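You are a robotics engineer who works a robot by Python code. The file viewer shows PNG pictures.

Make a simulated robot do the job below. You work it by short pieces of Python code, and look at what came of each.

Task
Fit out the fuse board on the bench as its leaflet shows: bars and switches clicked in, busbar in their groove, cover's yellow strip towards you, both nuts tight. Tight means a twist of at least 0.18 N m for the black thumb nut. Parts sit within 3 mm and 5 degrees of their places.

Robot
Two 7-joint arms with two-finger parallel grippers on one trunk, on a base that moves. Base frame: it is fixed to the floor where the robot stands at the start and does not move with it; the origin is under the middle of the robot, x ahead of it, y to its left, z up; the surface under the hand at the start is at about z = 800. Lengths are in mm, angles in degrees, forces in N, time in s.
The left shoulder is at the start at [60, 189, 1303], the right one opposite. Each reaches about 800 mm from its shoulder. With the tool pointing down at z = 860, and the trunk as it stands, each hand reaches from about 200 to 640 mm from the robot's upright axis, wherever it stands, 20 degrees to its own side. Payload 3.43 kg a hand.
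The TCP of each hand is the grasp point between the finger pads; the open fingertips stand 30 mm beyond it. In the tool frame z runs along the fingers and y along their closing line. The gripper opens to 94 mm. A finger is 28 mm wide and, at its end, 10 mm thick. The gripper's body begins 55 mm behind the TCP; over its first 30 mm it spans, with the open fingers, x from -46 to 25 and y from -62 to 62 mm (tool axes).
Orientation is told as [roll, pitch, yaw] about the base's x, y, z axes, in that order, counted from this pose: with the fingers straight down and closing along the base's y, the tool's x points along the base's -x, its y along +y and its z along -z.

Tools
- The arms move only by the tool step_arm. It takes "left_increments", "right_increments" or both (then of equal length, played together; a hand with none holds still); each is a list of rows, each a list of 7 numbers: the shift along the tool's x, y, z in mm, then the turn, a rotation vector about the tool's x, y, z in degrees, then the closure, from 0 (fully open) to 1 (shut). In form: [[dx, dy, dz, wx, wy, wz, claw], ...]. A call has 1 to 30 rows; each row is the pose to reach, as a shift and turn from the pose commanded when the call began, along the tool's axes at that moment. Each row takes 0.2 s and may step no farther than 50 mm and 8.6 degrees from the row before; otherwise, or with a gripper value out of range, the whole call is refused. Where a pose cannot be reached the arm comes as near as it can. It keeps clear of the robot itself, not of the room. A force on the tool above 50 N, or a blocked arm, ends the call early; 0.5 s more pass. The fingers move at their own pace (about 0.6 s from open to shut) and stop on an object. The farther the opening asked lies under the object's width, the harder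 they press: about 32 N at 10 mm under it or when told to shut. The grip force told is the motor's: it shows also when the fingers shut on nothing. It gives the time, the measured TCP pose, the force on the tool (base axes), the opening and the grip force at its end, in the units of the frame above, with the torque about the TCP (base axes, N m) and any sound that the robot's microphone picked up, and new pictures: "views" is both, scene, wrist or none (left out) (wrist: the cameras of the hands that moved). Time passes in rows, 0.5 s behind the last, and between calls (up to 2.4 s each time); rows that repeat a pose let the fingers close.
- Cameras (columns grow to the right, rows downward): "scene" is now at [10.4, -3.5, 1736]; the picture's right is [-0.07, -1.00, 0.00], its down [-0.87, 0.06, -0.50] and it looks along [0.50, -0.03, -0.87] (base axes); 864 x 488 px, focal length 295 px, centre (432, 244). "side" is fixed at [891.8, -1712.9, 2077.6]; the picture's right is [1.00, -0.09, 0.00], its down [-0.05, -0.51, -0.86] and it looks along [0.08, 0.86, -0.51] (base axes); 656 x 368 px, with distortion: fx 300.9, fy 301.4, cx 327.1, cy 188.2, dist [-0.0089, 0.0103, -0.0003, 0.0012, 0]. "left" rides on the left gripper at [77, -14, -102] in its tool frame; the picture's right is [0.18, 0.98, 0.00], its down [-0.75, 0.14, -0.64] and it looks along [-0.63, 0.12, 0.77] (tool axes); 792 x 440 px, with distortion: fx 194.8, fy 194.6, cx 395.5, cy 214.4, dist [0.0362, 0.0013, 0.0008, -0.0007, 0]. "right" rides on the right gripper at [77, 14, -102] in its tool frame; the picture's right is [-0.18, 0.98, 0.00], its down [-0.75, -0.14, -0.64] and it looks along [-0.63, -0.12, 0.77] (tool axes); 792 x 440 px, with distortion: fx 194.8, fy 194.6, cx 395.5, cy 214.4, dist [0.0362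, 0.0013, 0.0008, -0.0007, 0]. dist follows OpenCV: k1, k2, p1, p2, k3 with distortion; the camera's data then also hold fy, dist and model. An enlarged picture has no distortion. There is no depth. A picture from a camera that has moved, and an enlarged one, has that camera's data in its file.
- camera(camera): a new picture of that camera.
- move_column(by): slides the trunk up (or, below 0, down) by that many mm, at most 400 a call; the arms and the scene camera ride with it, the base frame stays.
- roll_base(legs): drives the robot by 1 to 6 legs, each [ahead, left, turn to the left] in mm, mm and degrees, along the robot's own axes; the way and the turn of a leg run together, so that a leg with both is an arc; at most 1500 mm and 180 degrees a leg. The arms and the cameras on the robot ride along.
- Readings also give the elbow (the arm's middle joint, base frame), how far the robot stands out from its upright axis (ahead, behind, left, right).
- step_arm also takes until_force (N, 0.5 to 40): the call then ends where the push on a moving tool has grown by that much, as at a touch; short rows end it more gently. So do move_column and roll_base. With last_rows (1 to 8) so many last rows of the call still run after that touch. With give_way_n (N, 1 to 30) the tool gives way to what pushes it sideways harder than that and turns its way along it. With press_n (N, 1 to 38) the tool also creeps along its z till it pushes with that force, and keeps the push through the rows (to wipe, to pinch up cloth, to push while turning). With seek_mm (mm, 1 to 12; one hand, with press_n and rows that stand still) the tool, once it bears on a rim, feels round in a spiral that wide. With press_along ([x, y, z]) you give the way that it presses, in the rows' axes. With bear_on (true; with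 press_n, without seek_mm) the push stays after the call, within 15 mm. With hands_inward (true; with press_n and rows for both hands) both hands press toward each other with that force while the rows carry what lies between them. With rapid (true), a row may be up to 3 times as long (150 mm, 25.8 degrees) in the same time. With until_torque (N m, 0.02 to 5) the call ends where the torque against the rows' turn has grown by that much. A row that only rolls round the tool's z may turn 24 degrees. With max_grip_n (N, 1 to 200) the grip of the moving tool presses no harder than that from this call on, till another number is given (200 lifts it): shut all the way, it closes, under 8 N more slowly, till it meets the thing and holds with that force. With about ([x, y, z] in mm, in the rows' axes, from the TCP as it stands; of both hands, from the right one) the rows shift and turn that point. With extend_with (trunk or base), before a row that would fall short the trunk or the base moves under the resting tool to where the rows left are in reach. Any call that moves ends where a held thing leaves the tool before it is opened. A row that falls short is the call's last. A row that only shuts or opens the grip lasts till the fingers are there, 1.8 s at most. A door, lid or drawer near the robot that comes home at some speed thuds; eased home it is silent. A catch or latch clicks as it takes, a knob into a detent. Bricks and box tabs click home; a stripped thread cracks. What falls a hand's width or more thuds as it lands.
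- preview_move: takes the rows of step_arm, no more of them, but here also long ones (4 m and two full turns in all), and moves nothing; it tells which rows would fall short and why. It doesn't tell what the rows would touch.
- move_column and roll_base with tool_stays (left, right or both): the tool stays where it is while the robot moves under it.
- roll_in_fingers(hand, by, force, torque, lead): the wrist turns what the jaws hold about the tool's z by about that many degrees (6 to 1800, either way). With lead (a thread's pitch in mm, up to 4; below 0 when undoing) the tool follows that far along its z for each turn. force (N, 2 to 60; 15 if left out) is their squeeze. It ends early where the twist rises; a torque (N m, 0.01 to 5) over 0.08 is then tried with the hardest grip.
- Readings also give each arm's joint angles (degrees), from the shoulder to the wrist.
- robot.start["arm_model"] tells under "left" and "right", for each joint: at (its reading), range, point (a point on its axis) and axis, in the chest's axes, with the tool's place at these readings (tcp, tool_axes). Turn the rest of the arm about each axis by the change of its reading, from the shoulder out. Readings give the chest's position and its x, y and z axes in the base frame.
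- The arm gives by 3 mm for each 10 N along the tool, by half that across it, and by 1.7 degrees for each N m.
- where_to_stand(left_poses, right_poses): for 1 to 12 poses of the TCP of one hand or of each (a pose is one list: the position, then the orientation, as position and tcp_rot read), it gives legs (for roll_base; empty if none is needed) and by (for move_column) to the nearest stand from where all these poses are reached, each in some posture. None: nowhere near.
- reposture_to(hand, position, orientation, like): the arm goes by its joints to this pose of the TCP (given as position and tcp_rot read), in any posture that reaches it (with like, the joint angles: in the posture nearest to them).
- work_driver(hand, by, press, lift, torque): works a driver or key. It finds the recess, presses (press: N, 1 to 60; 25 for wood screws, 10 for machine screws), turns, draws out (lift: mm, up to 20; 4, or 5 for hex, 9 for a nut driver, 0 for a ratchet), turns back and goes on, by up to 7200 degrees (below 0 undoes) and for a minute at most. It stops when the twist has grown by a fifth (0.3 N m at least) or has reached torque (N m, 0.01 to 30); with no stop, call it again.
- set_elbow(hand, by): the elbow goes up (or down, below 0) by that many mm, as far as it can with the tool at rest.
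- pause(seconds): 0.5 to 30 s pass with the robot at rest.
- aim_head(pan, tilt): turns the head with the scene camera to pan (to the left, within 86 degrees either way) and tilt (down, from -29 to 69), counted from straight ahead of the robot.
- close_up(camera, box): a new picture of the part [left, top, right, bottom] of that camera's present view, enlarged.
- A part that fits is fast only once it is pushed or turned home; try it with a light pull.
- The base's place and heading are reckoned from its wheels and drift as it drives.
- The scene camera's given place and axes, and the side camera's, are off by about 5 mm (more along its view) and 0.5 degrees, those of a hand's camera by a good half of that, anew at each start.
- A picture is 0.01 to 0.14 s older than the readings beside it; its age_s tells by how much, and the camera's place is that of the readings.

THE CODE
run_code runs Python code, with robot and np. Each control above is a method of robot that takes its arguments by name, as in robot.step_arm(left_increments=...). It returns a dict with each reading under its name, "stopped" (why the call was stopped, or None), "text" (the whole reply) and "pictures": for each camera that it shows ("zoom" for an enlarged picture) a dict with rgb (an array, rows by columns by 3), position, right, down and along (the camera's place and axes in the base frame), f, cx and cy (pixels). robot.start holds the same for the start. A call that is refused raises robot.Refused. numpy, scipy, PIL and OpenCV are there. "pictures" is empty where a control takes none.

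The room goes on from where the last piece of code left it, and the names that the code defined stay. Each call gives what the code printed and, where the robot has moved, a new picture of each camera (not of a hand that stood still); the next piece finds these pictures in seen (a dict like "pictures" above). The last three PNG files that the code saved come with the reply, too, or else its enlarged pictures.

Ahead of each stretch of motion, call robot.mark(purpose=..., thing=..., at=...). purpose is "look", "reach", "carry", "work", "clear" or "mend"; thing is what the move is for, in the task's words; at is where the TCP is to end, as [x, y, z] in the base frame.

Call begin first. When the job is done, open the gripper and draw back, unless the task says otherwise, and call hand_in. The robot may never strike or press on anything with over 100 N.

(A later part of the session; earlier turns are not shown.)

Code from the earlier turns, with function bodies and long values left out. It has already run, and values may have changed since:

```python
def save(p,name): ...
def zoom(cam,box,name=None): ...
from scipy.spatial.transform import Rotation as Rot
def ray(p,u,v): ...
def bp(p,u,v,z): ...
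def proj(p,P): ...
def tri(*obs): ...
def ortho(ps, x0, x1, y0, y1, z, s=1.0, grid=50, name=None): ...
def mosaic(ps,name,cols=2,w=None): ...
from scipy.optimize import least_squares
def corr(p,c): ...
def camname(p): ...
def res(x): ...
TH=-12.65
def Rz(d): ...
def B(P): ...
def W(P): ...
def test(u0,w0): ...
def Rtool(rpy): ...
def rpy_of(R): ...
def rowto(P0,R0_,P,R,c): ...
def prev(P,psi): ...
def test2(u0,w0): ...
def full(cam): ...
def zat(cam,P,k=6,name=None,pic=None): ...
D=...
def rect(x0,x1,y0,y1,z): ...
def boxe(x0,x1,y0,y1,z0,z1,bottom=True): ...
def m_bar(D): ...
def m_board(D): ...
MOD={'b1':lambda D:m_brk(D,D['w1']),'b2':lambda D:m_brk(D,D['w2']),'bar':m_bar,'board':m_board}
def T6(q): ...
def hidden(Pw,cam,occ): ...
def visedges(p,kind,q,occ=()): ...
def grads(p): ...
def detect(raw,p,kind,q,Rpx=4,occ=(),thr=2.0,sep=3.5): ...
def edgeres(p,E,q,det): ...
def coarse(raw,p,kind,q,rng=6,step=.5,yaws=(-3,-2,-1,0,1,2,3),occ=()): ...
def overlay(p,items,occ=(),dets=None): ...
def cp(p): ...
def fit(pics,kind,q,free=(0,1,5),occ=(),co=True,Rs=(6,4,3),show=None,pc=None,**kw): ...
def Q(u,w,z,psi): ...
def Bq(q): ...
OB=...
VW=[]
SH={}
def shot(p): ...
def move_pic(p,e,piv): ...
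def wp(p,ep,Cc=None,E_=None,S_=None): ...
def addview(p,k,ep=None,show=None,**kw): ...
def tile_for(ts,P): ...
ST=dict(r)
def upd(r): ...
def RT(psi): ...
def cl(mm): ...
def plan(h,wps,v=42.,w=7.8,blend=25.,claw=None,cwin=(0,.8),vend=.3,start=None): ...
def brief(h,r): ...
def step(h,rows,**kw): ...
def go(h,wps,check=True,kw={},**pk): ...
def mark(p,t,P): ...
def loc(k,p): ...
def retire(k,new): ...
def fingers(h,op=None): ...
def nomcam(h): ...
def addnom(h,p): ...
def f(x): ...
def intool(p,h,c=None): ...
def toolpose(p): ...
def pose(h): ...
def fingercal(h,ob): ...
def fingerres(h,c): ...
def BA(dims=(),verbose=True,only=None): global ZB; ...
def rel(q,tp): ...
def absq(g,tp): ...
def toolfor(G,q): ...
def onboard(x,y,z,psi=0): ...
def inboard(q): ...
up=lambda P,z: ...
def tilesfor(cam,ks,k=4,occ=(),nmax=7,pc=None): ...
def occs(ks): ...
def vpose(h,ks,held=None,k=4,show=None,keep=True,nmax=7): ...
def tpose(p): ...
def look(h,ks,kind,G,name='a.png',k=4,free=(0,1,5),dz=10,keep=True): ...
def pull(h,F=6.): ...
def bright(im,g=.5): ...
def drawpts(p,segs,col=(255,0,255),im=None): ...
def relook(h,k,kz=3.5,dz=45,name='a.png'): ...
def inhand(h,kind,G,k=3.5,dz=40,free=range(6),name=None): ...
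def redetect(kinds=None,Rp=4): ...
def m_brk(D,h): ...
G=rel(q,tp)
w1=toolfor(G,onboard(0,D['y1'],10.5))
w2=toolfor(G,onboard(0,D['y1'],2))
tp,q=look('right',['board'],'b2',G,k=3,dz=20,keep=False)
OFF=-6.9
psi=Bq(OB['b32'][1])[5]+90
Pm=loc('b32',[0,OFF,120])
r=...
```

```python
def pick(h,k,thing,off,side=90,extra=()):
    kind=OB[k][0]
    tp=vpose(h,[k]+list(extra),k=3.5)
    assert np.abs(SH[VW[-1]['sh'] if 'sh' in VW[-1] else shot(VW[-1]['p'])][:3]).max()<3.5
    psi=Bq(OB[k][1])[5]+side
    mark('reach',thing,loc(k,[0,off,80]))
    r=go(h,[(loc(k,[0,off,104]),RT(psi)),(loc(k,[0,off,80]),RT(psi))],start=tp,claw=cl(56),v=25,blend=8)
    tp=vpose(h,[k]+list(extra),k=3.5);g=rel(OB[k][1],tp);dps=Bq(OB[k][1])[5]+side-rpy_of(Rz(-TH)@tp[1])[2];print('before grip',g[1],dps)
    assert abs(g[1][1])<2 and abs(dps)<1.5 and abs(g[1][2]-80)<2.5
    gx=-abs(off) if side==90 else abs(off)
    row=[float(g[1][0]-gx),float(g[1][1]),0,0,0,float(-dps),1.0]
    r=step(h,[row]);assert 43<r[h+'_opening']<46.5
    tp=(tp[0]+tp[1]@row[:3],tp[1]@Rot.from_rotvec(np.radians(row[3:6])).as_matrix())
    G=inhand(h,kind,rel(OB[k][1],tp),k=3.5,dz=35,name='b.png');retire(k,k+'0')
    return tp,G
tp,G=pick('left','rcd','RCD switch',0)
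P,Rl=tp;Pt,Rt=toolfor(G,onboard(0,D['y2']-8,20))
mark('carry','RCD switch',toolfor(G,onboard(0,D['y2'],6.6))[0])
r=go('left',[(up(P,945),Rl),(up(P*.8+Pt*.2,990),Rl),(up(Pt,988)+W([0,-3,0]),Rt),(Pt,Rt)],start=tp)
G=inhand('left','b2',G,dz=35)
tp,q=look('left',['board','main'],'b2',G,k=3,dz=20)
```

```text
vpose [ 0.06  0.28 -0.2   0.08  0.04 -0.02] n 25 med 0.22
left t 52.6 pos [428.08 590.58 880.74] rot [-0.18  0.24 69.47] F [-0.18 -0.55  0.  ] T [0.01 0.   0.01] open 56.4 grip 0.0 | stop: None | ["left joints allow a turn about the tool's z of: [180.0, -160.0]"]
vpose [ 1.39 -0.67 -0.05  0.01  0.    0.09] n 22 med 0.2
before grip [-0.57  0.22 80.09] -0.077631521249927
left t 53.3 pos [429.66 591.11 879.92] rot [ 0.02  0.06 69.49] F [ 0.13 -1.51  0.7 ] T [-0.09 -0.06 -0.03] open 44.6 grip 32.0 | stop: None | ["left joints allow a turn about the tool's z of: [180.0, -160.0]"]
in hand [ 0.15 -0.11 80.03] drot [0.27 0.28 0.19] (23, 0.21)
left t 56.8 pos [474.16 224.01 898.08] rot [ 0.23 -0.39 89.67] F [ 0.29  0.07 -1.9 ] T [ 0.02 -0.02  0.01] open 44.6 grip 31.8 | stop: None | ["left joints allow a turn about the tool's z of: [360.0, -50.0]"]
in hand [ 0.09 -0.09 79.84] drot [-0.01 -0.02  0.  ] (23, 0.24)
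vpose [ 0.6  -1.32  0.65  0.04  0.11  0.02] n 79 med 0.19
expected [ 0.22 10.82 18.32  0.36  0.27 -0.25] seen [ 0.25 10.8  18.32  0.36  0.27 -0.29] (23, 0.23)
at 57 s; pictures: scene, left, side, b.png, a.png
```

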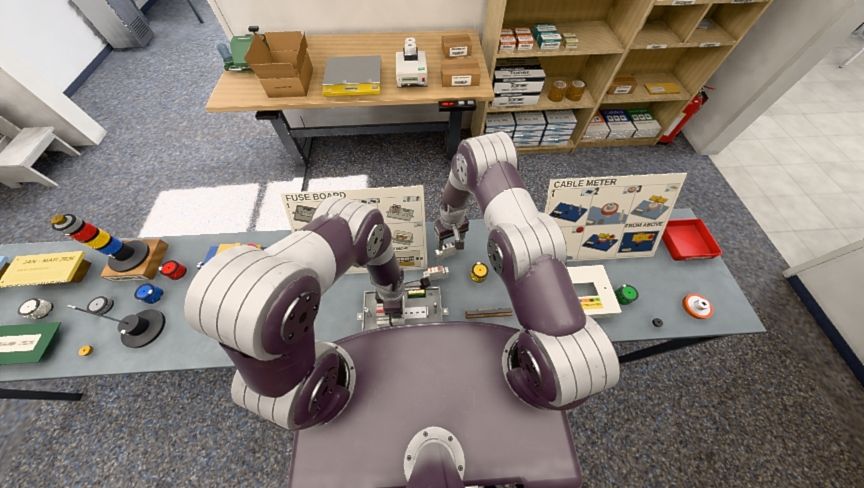

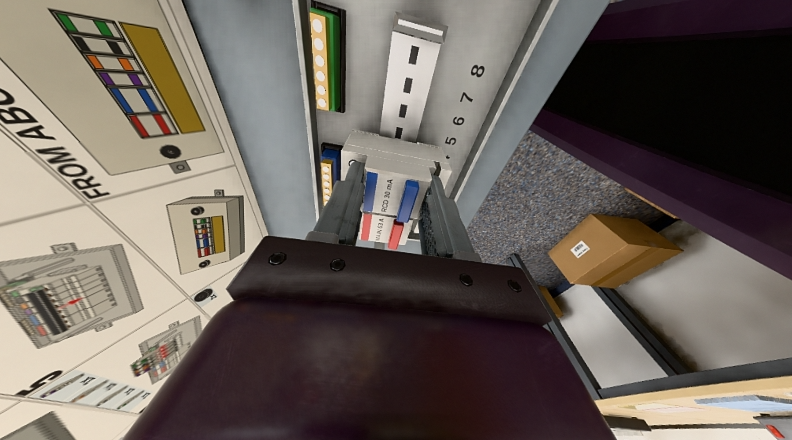

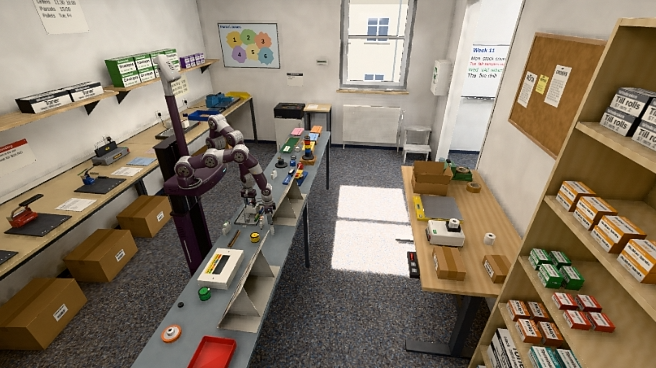

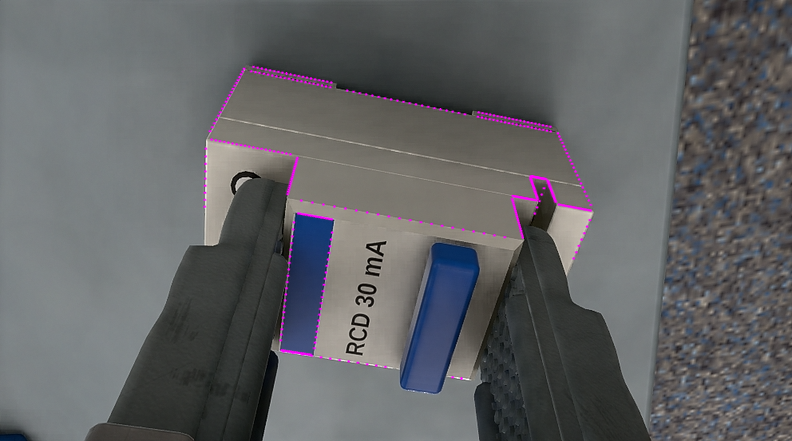

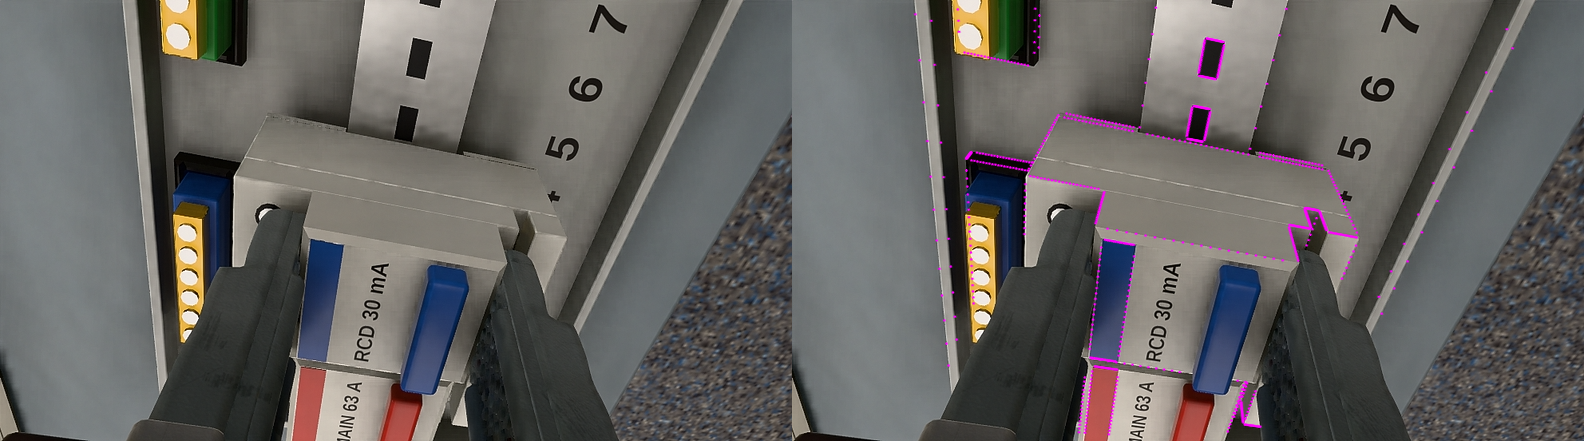

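```python
def seat(h,kind,thing,y,ks,tp,q):
    G=rel(q,tp)
    r=go(h,[toolfor(G,onboard(0,y-0.1,12))],start=tp,v=6,vend=.6)
    tp,q=look(h,ks,kind,G,k=3,dz=20,name='b.png',keep=False);e=inboard(q)
    if abs(e[0])>1 or abs(e[1]-y)>1 or abs(e[5])>.8: print('not lined up');return r,tp,q,G
    mark('work',thing,toolfor(G,onboard(0,y,6.6))[0])
    r=go(h,[toolfor(G,onboard(0,y,min(10.6,e[2]-1))),toolfor(G,onboard(0,y,2))],start=tp,v=1.8,blend=.5,vend=1,kw=dict(until_force=8))
    tp,q=look(h,ks,kind,G,k=3,dz=20,keep=False)
    return r,tp,q,G
r,tp,q,G=seat('left','b2','RCD switch',D['y2'],['board','main'],tp,q)
```

```text
left t 58.0 pos [473.06 231.09 891.78] rot [-0.17 -0.32 90.25] F [ 0.2   0.04 -2.6 ] T [ 0.02 -0.03  0.  ] open 44.6 grip 32.1 | stop: None | ["left joints allow a turn about the tool's z of: [360.0, -220.0]"]
vpose [ 0.72 -1.1   0.19 -0.03  0.17 -0.06] n 79 med 0.19
expected [-0.27 17.81 11.47  0.22 -0.09  0.2 ] seen [-0.31 17.83 11.47  0.22 -0.09  0.29] (23, 0.25)
left t 60.0 pos [474.18 231.35 887.17] rot [-0.05  0.16 90.15] F [-1.44  0.5  -2.2 ] T [ 0.03  0.03 -0.01] open 44.6 grip 31.6 | stop: stopped in row 7 (left hand): the force on the tool changed by as much as was asked; the commanded pose now lies on the row's line, as far along as the tool got | ["left joints allow a turn about the tool's z of: [360.0, -220.0]", 'heard: snap', "stopped in row 7 (left hand): the force on the tool changed by as much as was asked; the commanded pose now lies on the row's line, as far along as the tool got"]
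vpose [ 0.36 -0.06  0.07  0.03  0.09  0.01] n 75 med 0.19
expected [ 0.21 18.56  6.83 -0.18 -0.04  0.17] seen [ 0.18 18.61  6.83 -0.18 -0.04  0.27] (23, 0.28)
at 60 s; pictures: scene, left, side, b.png, a.png
```

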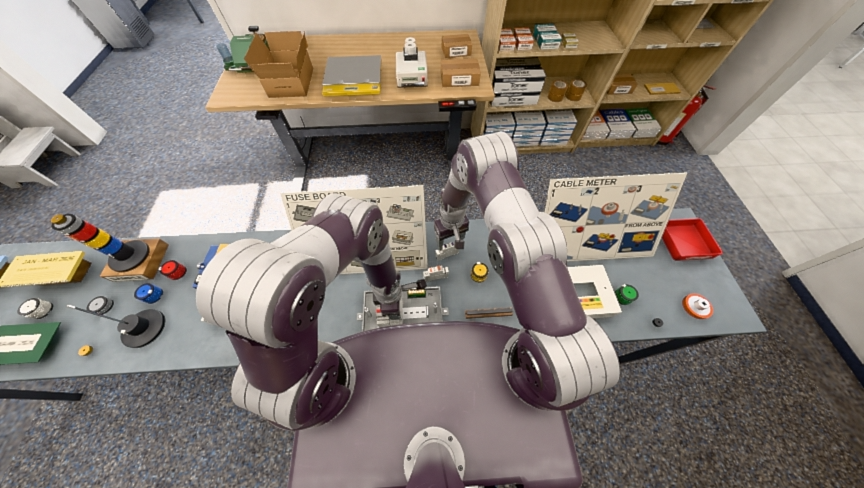

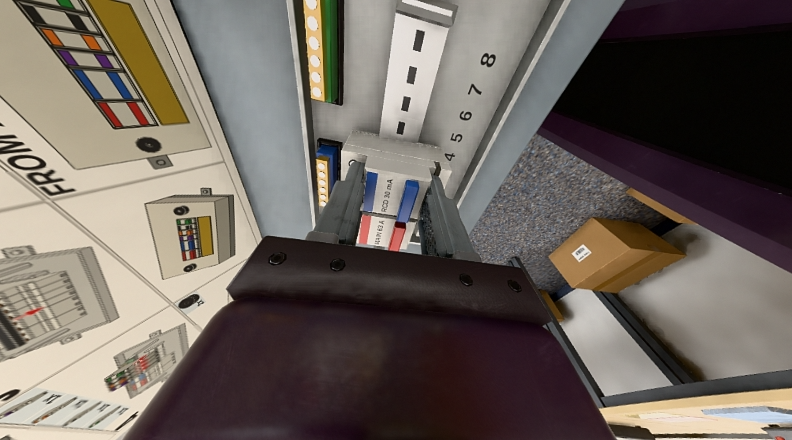

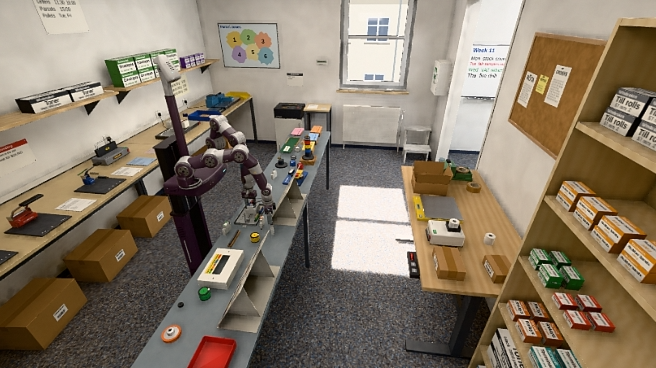

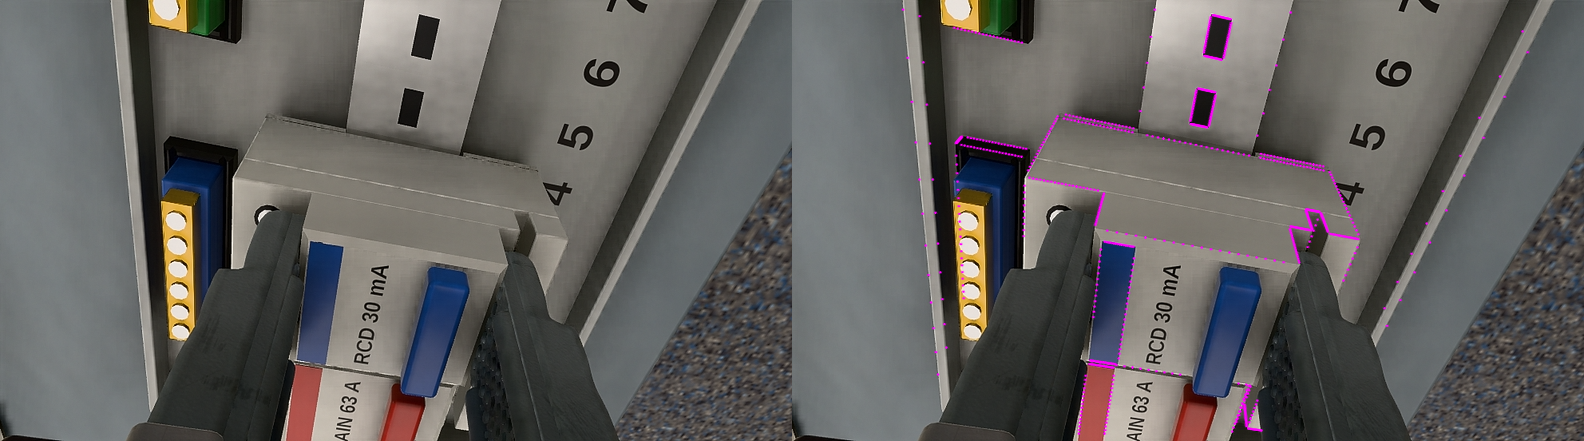

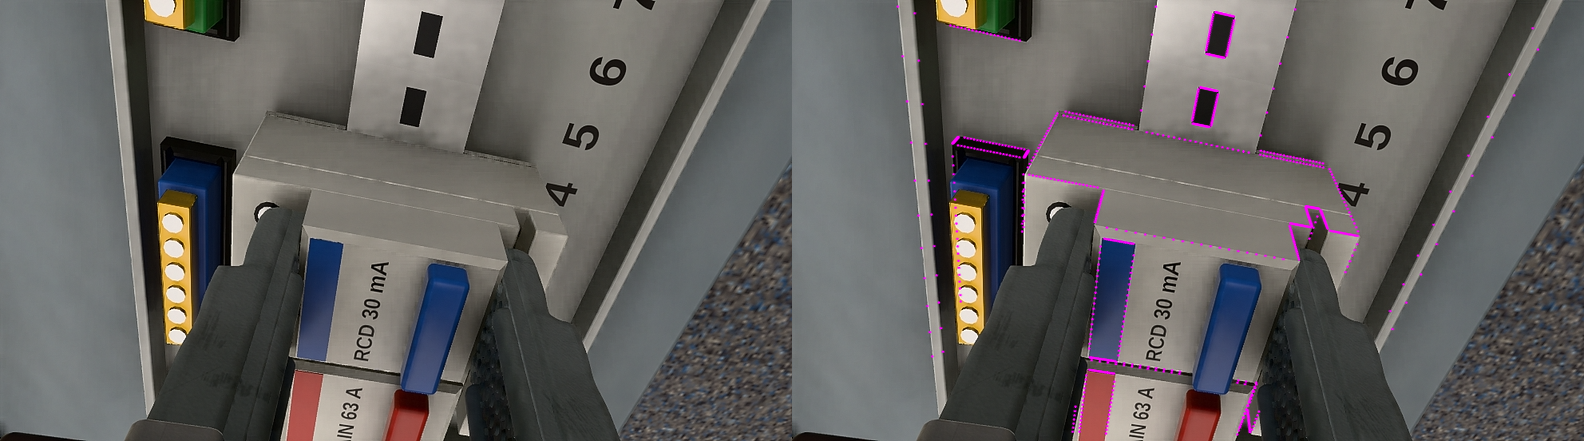

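```python
def check_release(h,k,kind,thing,ks,G):
    r=pull(h,7);tp,q=look(h,ks,kind,G,k=3,dz=20,keep=False)
    assert inboard(q)[2]<7.4 and r[h+'_force'][2]<-5
    OB[k]=(kind,q);mark('clear',thing,up(tp[0],950))
    step(h,[[0,0,2,0,0,0,cl(54)]]);return tp
def tonext(h,tp,k,thing,side=90,off=OFF):
    psi=Bq(OB[k][1])[5]+side;Pm=loc(k,[0,off,120])
    mark('reach',thing,loc(k,[0,off,80]))
    return go(h,[(up(tp[0],935),tp[1]),(up(tp[0]*.85+Pm*.15,955),None),(up(Pm*.92+tp[0]*.08,950),RT(psi)),(Pm,RT(psi))],start=tp,claw=cl(62),cwin=(.3,.8))
tp=check_release('left','rcd','b2','RCD switch',['board','main'],G)
tonext('left',tp,'b16','B16 switch')
pr,q1=relook('left','b16',name='c.png');pm,q2=relook('right','b32',name='b.png')
assert np.linalg.norm(q2[:2]-OB['b32'][1][:2])<3
tp,G=pick('right','b32','B32 switch',OFF,extra=['b20'])
P,Rl=tp;Pt,Rt=toolfor(G,onboard(0,D['y3']-8,20))
mark('carry','B32 switch',toolfor(G,onboard(0,D['y3'],6.6))[0])
r=go('right',[(up(P,960),Rl),(up(P,990)+W([-35,5,0]),RT(26)),(up(Pt,988)+W([3,-3,0]),RT(86)),(up(Pt,960),Rt),(Pt,Rt)],start=tp)
G=inhand('right','b1',G,dz=35)
tp,q=look('right',['board','main','rcd'],'b1',G,k=3,dz=20)
```

```text
left t 60.7 pos [474.26 231.37 887.17] rot [-0.04  0.16 90.15] F [ -1.19  -1.09 -10.5 ] T [ 0.11 -0.12 -0.02] open 44.6 grip 32.1 | stop: None | ["left joints allow a turn about the tool's z of: [360.0, -220.0]"]
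vpose [ 0.3  -0.06  0.08  0.03  0.09  0.01] n 75 med 0.19
expected [ 0.2  18.56  6.83 -0.19 -0.02  0.17] seen [ 0.17 18.6   6.83 -0.19 -0.02  0.27] (23, 0.27)
left t 62.1 pos [473.28 232.44 885.96] rot [ 0.11  0.05 90.15] F [0.51 0.93 0.3 ] T [-0.02 -0.   -0.01] open 53.2 grip 0.1 | stop: None | ["left joints allow a turn about the tool's z of: [360.0, -220.0]"]
left t 68.0 pos [477.9  781.93 918.79] rot [-0.02 -0.15 -9.26] F [ 0.29 -0.86 -0.2 ] T [0.06 0.   0.01] open 62.3 grip 0.1 | stop: None | ["left joints allow a turn about the tool's z of: [100.0, -240.0]"]
b16 seen [484.2  778.97 800.61   0.     0.   -99.04] map [483.71 779.91 800.61   0.     0.   -98.88] (30, 0.34)
b32 seen [679.94  49.77 800.61   0.     0.   -71.76] map [679.46  50.79 800.61   0.     0.   -71.8 ] (29, 0.26)
vpose [-0.27  1.02  0.74  0.04  0.07 -0.04] n 74 med 0.17
right t 69.2 pos [673.62  47.37 880.57] rot [ 0.07 -0.14 18.08] F [-0.21 -0.46  0.  ] T [-0.01 -0.02  0.  ] open 56.2 grip 0.1 | stop: None | ["right joints allow a turn about the tool's z of: [170.0, -160.0]"]
vpose [-0.63  0.54 -0.41  0.04  0.16  0.08] n 66 med 0.25
before grip [-7.46  0.44 79.32] 0.031111021210289636
right t 70.2 pos [673.39  48.21 880.45] rot [ 0.02  0.18 18.17] F [-0.31  0.03  0.2 ] T [ 0.02 -0.01 -0.02] open 44.4 grip 32.1 | stop: None | ["right joints allow a turn about the tool's z of: [170.0, -160.0]"]
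in hand [-7.54 -0.29 79.36] drot [-0.09 -0.29 -0.11] (11, 0.14)
right t 73.8 pos [474.16 188.96 901.52] rot [-0.19  0.62 89.65] F [-0.47 -0.21 -2.  ] T [0.02 0.02 0.03] open 44.4 grip 32.0 | stop: None | ["right joints allow a turn about the tool's z of: [210.0, -290.0]"]
in hand [-7.08 -1.19 78.42] drot [ 1.   -0.06  0.51] (12, 0.19)
vpose [ 0.07 -0.41 -0.55 -0.    0.09  0.  ] n 60 med 0.17
expected [  1.47 -17.76  21.82  -0.26  -1.15  -0.48] seen [  1.48 -17.78  21.82  -0.26  -1.15  -0.45] (11, 0.32)
at 74 s; pictures: scene, right, left, side, c.png, b.png, a.png
```

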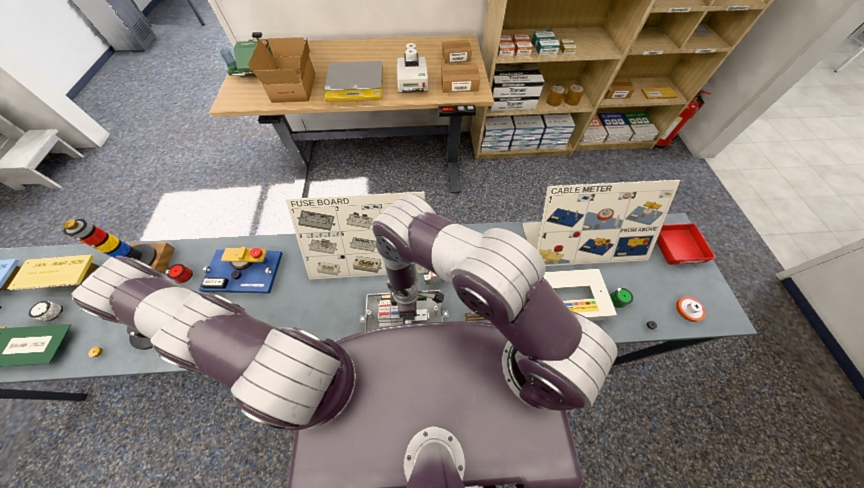

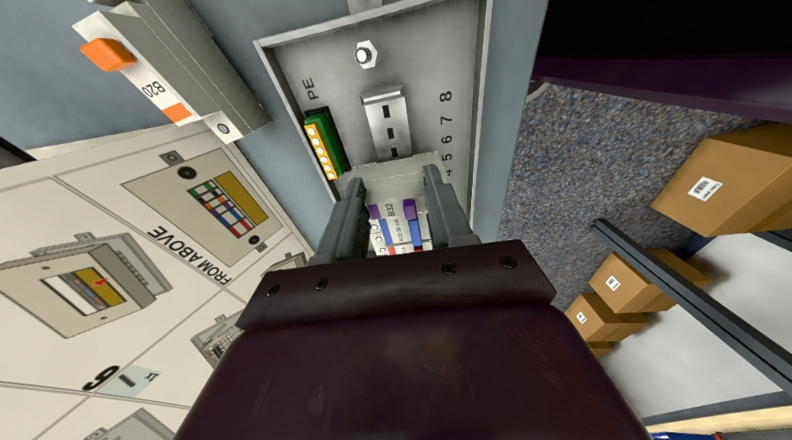

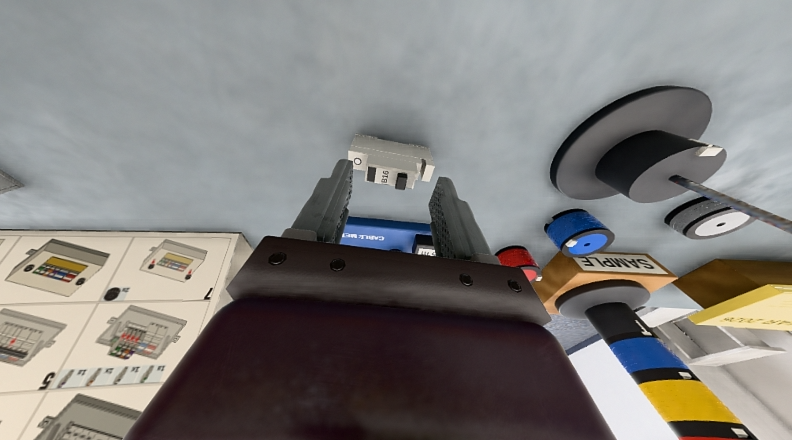

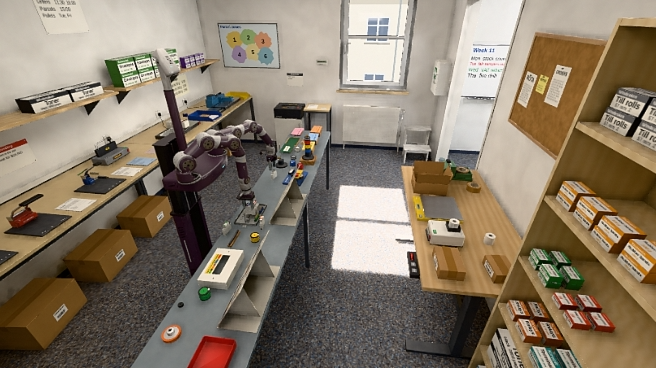

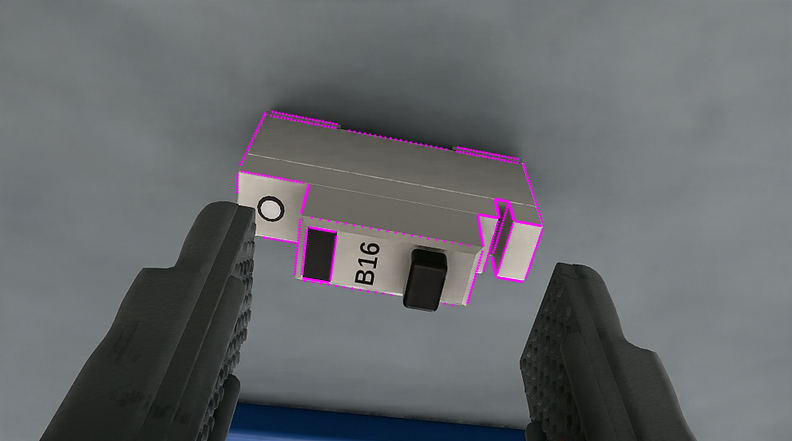

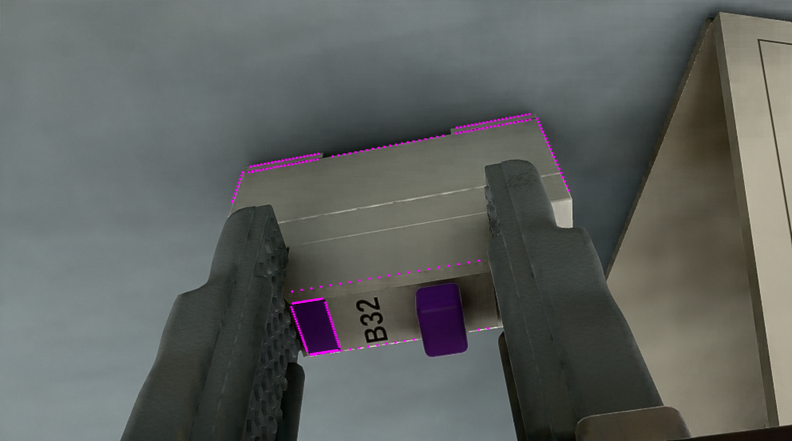

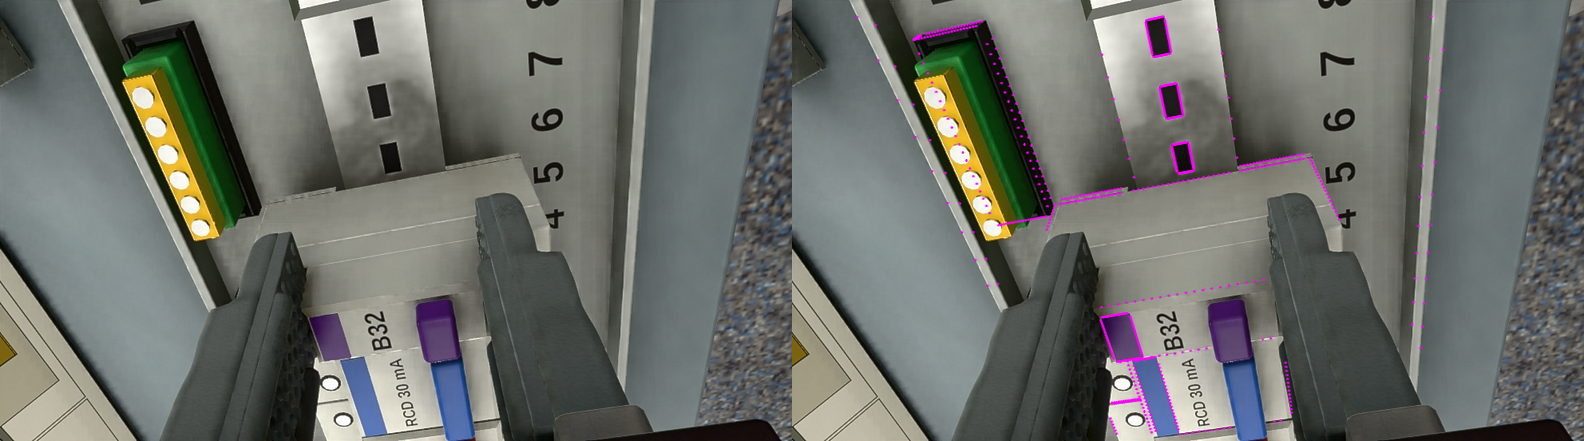

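```python
print(ST['chest position'],ST['trunk travel left (down, up)'],ST['left_joint angles'],ST['right_joint angles'])
def inhand2(h,kind,G0,sg=(.5,.3,.3,.2,.5,.4),name='b.png',k=6):
    tp=pose(h);OB['_h']=(kind,absq(G0,tp));occ=fingers(h);SHs=dict(SH);SH.clear()
    try: ts=tilesfor(h,['_h'],k,occ,5)
    finally: SH.update(SHs)
    ps=[cp(t) for t in ts];E=MOD[kind](D)[0];piv=np.array([0,0,22.])
    def GG(x):
        dR=Rot.from_rotvec(np.radians(x[3:])).as_matrix();return dR@G0[0],dR@(G0[1]-piv)+piv+x[:3]
    x=np.zeros(6)
    for Rp in (9,5,3):
        dd=[detect(t,p,kind,absq(GG(x),tp),Rp,occ,thr=1.2) for t,p in zip(ts,ps)]
        s=least_squares(lambda x:np.concatenate([edgeres(p,E,absq(GG(x),tp),d) for p,d in zip(ps,dd)]+[x/sg*.7]),x,loss='soft_l1',f_scale=.7);x=s.x
    print('in hand',GG(x)[1],'d',x,sum(map(len,dd)))
    if name: mosaic([overlay(p,[(kind,absq(GG(x),tp))],occ) for p in ps[:4]],name)
    return GG(x)
Gn=(Rtool([0,0,90]).T,np.array([-7.54,-.29,79.36]))
G=inhand2('right','b1',Gn)
print(inboard(absq(G,tp)),inboard(absq(Gn,tp)))
```

```text
[213.6, 96.3, 1332.8] [-905.0, 85.0] [63.4, 93.8, -16.9, 66.7, 0.3, 36.3, -72.7] [-46.9, 55.9, 38.2, 84.2, -16.2, 1.8, -26.7]
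in hand [-7.61 -0.2  79.59] d [-0.02  0.05  0.24 -0.03 -0.05 -0.08] 21
[  0.48 -17.24  20.64  -0.59  -0.07  -0.01] [  0.57 -17.31  20.88  -0.64  -0.1   -0.09]
at 74 s; pictures: b.png
```

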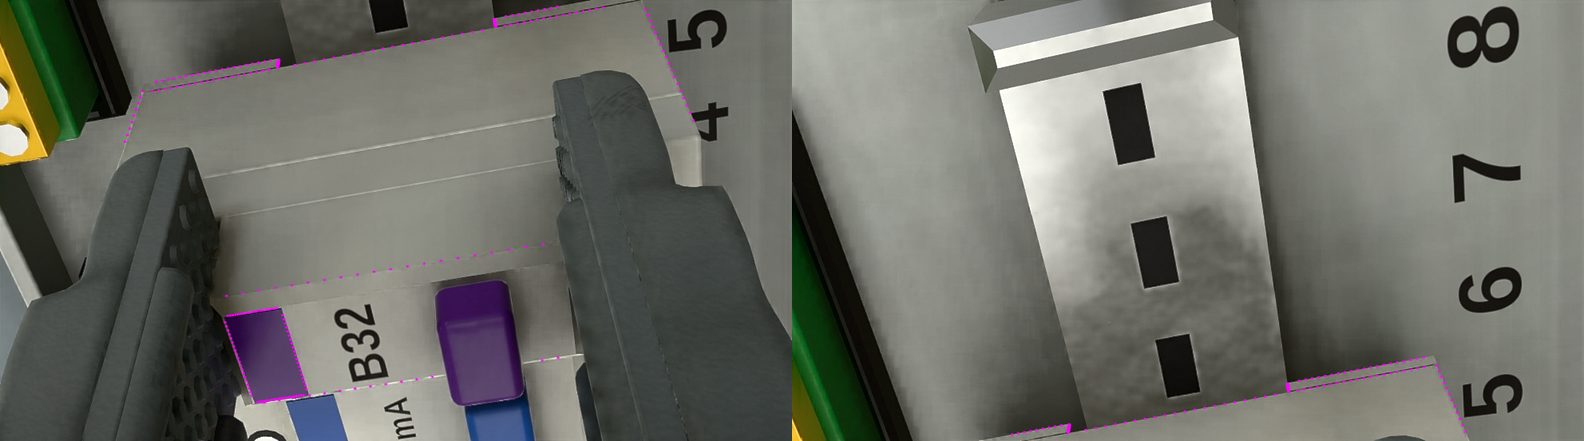

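```python
def seat(h,kind,thing,y,ks,tp,G):
    r=go(h,[toolfor(G,onboard(0.1,y-0.1,12))],start=tp,v=6,vend=.6)
    tp,q=look(h,ks,kind,G,k=3,dz=20,name='b.png',keep=False);e=inboard(absq(G,tp))
    if abs(e[0])>1.2 or abs(e[1]-y)>1.2 or abs(e[5])>.9: print('not lined up');return r,tp,q,G
    mark('work',thing,toolfor(G,onboard(0,y,6.6))[0])
    r=go(h,[toolfor(G,onboard(0.05,y,min(10.6,e[2]-1))),toolfor(G,onboard(0.05,y,2))],start=tp,v=1.8,blend=.5,vend=1,kw=dict(until_force=8))
    tp,q=look(h,ks,kind,G,k=3,dz=20,keep=False)
    return r,tp,q,G
r,tp,q,G=seat('right','b1','B32 switch',D['y3'],['board','main','rcd'],tp,G)
```

```text
right t 74.8 pos [474.3  195.79 892.94] rot [-0.15 -0.   89.53] F [ 0.59 -0.79 -1.8 ] T [0.   0.   0.01] open 44.4 grip 32.0 | stop: None | ["right joints allow a turn about the tool's z of: [360.0, -290.0]"]
vpose [-0.34  0.05 -1.49  0.06  0.15  0.09] n 66 med 0.15
expected [-0.33 -9.02 11.24  0.08  0.05 -0.04] seen [-0.27 -9.07 11.24  0.08  0.05  0.14] (12, 0.27)
right t 76.6 pos [474.34 193.89 887.38] rot [-0.04 -0.05 89.54] F [ 1.97  1.26 -1.1 ] T [-0.04  0.07 -0.01] open 44.4 grip 32.0 | stop: stopped in row 7 (right hand): the force on the tool changed by as much as was asked; the commanded pose now lies on the row's line, as far along as the tool got | ["right joints allow a turn about the tool's z of: [360.0, -290.0]", 'heard: snap', "stopped in row 7 (right hand): the force on the tool changed by as much as was asked; the commanded pose now lies on the row's line, as far along as the tool got"]
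vpose [ 0.35  1.56 -0.35  0.08  0.11  0.11] n 63 med 0.18
expected [ 0.02 -9.14  6.89  0.16  0.11 -0.02] seen [ 0.07 -9.13  6.89  0.16  0.11  0.03] (11, 0.21)
at 77 s; pictures: scene, right, side, b.png, a.png
```

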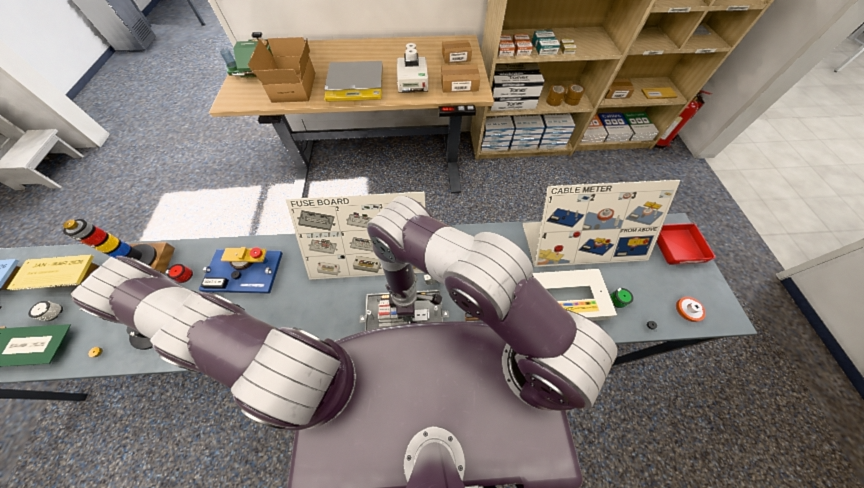

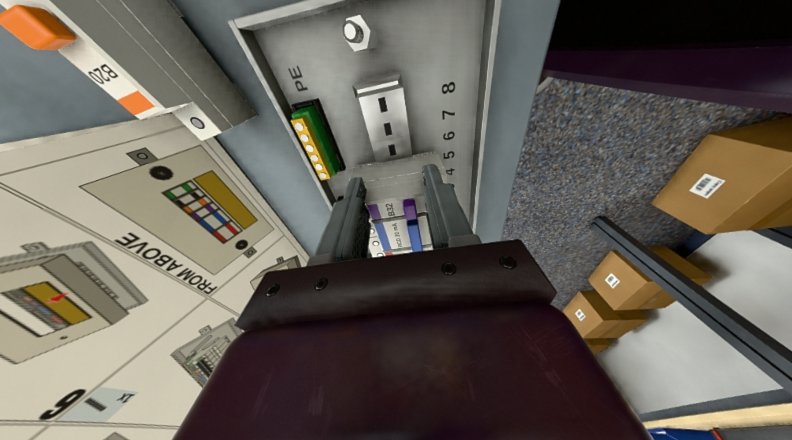

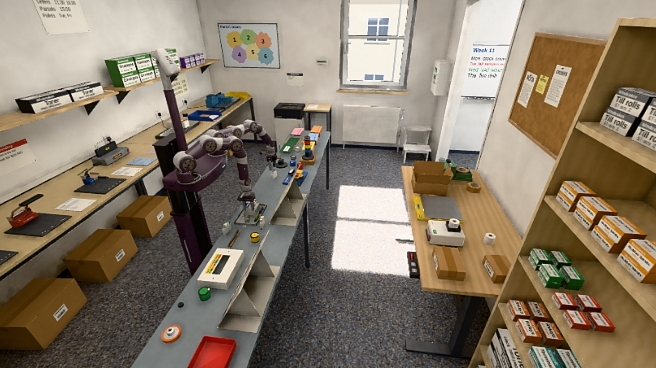

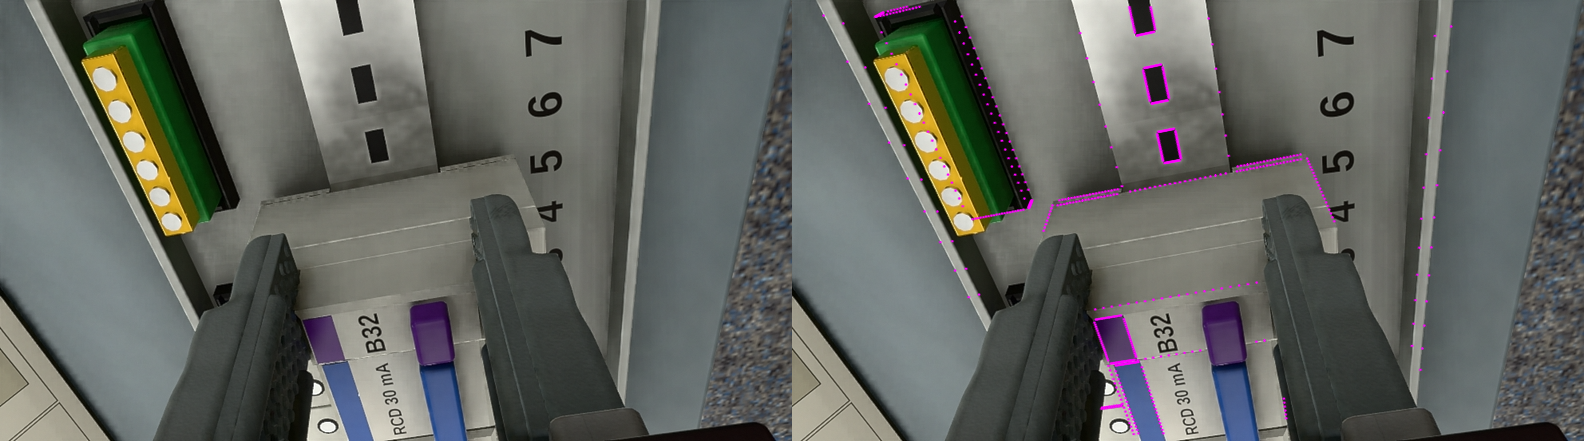

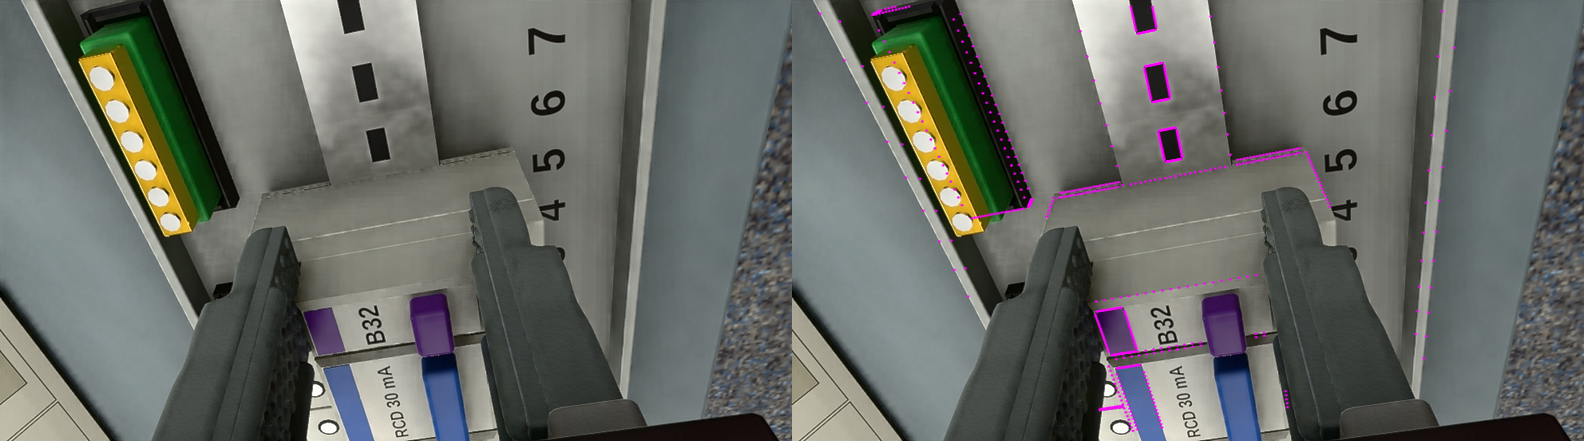

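```python
tp=check_release('right','b32','b1','B32 switch',['board','main','rcd'],G)
tonext('right',tp,'b20','B20 switch',side=-90)
pm,q2=relook('right','b20',name='c.png')
assert np.linalg.norm(q2[:2]-OB['b20'][1][:2])<3
tp,G=pick('right','b20','B20 switch',OFF,side=-90)
G=inhand2('right','b1',(Rtool([0,0,-90]).T,G[1]));Gb=G
P,Rl=tp;Pt,Rt=toolfor(G,onboard(0,D['y4']-8,20))
mark('carry','B20 switch',toolfor(G,onboard(0,D['y4'],6.6))[0])
r=go('right',[(up(P,950),Rl),(up(P,988)+W([-15,5,0]),RT(0)),(up(Pt,988)+W([3,-3,0]),RT(-86)),(up(Pt,960),Rt),(Pt,Rt)],start=tp)
G=inhand2('right','b1',G)
tp,q=look('right',['board','main','rcd','b32'],'b1',G,k=3,dz=20)
```

```text
right t 77.3 pos [474.33 193.87 887.37] rot [-0.04 -0.05 89.54] F [ 1.13  1.38 -7.2 ] T [0.01 0.01 0.  ] open 44.4 grip 31.7 | stop: None | ["right joints allow a turn about the tool's z of: [360.0, -290.0]"]
vpose [ 0.35  1.51 -0.36  0.09  0.1   0.1 ] n 63 med 0.17
expected [ 0.02 -9.16  6.89  0.17  0.12 -0.03] seen [ 0.07 -9.14  6.89  0.17  0.12  0.04] (11, 0.2)
right t 78.3 pos [475.25 195.03 888.31] rot [ 0.04 -0.09 89.57] F [-0.82  0.02  0.  ] T [-0.01  0.01 -0.02] open 53.9 grip 0.1 | stop: None | ["right joints allow a turn about the tool's z of: [360.0, -290.0]"]
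right t 81.8 pos [601.15 100.33 921.8 ] rot [-0.23  0.19  8.32] F [ 0.64 -0.57  0.7 ] T [ 0.03 -0.03  0.04] open 63.2 grip 0.1 | stop: None | ["right joints allow a turn about the tool's z of: [160.0, -190.0]"]
b20 seen [594.15  98.49 800.61   0.     0.    98.11] map [594.86  97.7  800.61   0.     0.    98.17] (27, 0.24)
vpose [ 0.52 -0.99 -0.22  0.01 -0.02 -0.01] n 26 med 0.21
right t 83.0 pos [602.1   97.03 880.38] rot [-0.05 -0.12  7.86] F [-0.4 -0.5 -0.2] T [-0.01  0.01  0.  ] open 55.2 grip 0.1 | stop: None | ["right joints allow a turn about the tool's z of: [160.0, -190.0]"]
vpose [-0.55  1.04 -0.06  0.07  0.02  0.  ] n 25 med 0.3
before grip [ 6.54  0.52 79.64] 0.30860866116399777
right t 84.1 pos [602.05  98.17 880.51] rot [ 0.16 -0.26  8.22] F [ 0.97 -1.12  0.2 ] T [0.01 0.01 0.  ] open 44.0 grip 31.7 | stop: None | ["right joints allow a turn about the tool's z of: [160.0, -190.0]"]
in hand [ 6.92 -0.62 80.14] drot [0.41 0.06 0.06] (23, 0.22)
in hand [ 6.97 -0.52 79.79] d [-0.04  0.49 -0.33  0.38  0.09 -0.02] 41
right t 88.3 pos [473.55 169.8  901.84] rot [  0.55   0.25 -90.08] F [-0.62 -0.45 -1.2 ] T [-0.01  0.01  0.01] open 44.0 grip 32.1 | stop: None | ["right joints allow a turn about the tool's z of: [200.0, -300.0]"]
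in hand [ 6.83 -0.32 79.62] d [ 0.02  0.03 -0.19 -0.19 -0.16 -0.08] 33
vpose [ 0.85 -0.05 -1.51 -0.14  0.01  0.02] n 125 med 0.3
expected [  0.95 -35.83  20.29   0.04  -0.37   0.29] seen [  0.93 -35.78  20.29   0.04  -0.37   0.35] (17, 0.19)
at 88 s; pictures: scene, right, side, c.png, b.png, a.png
```

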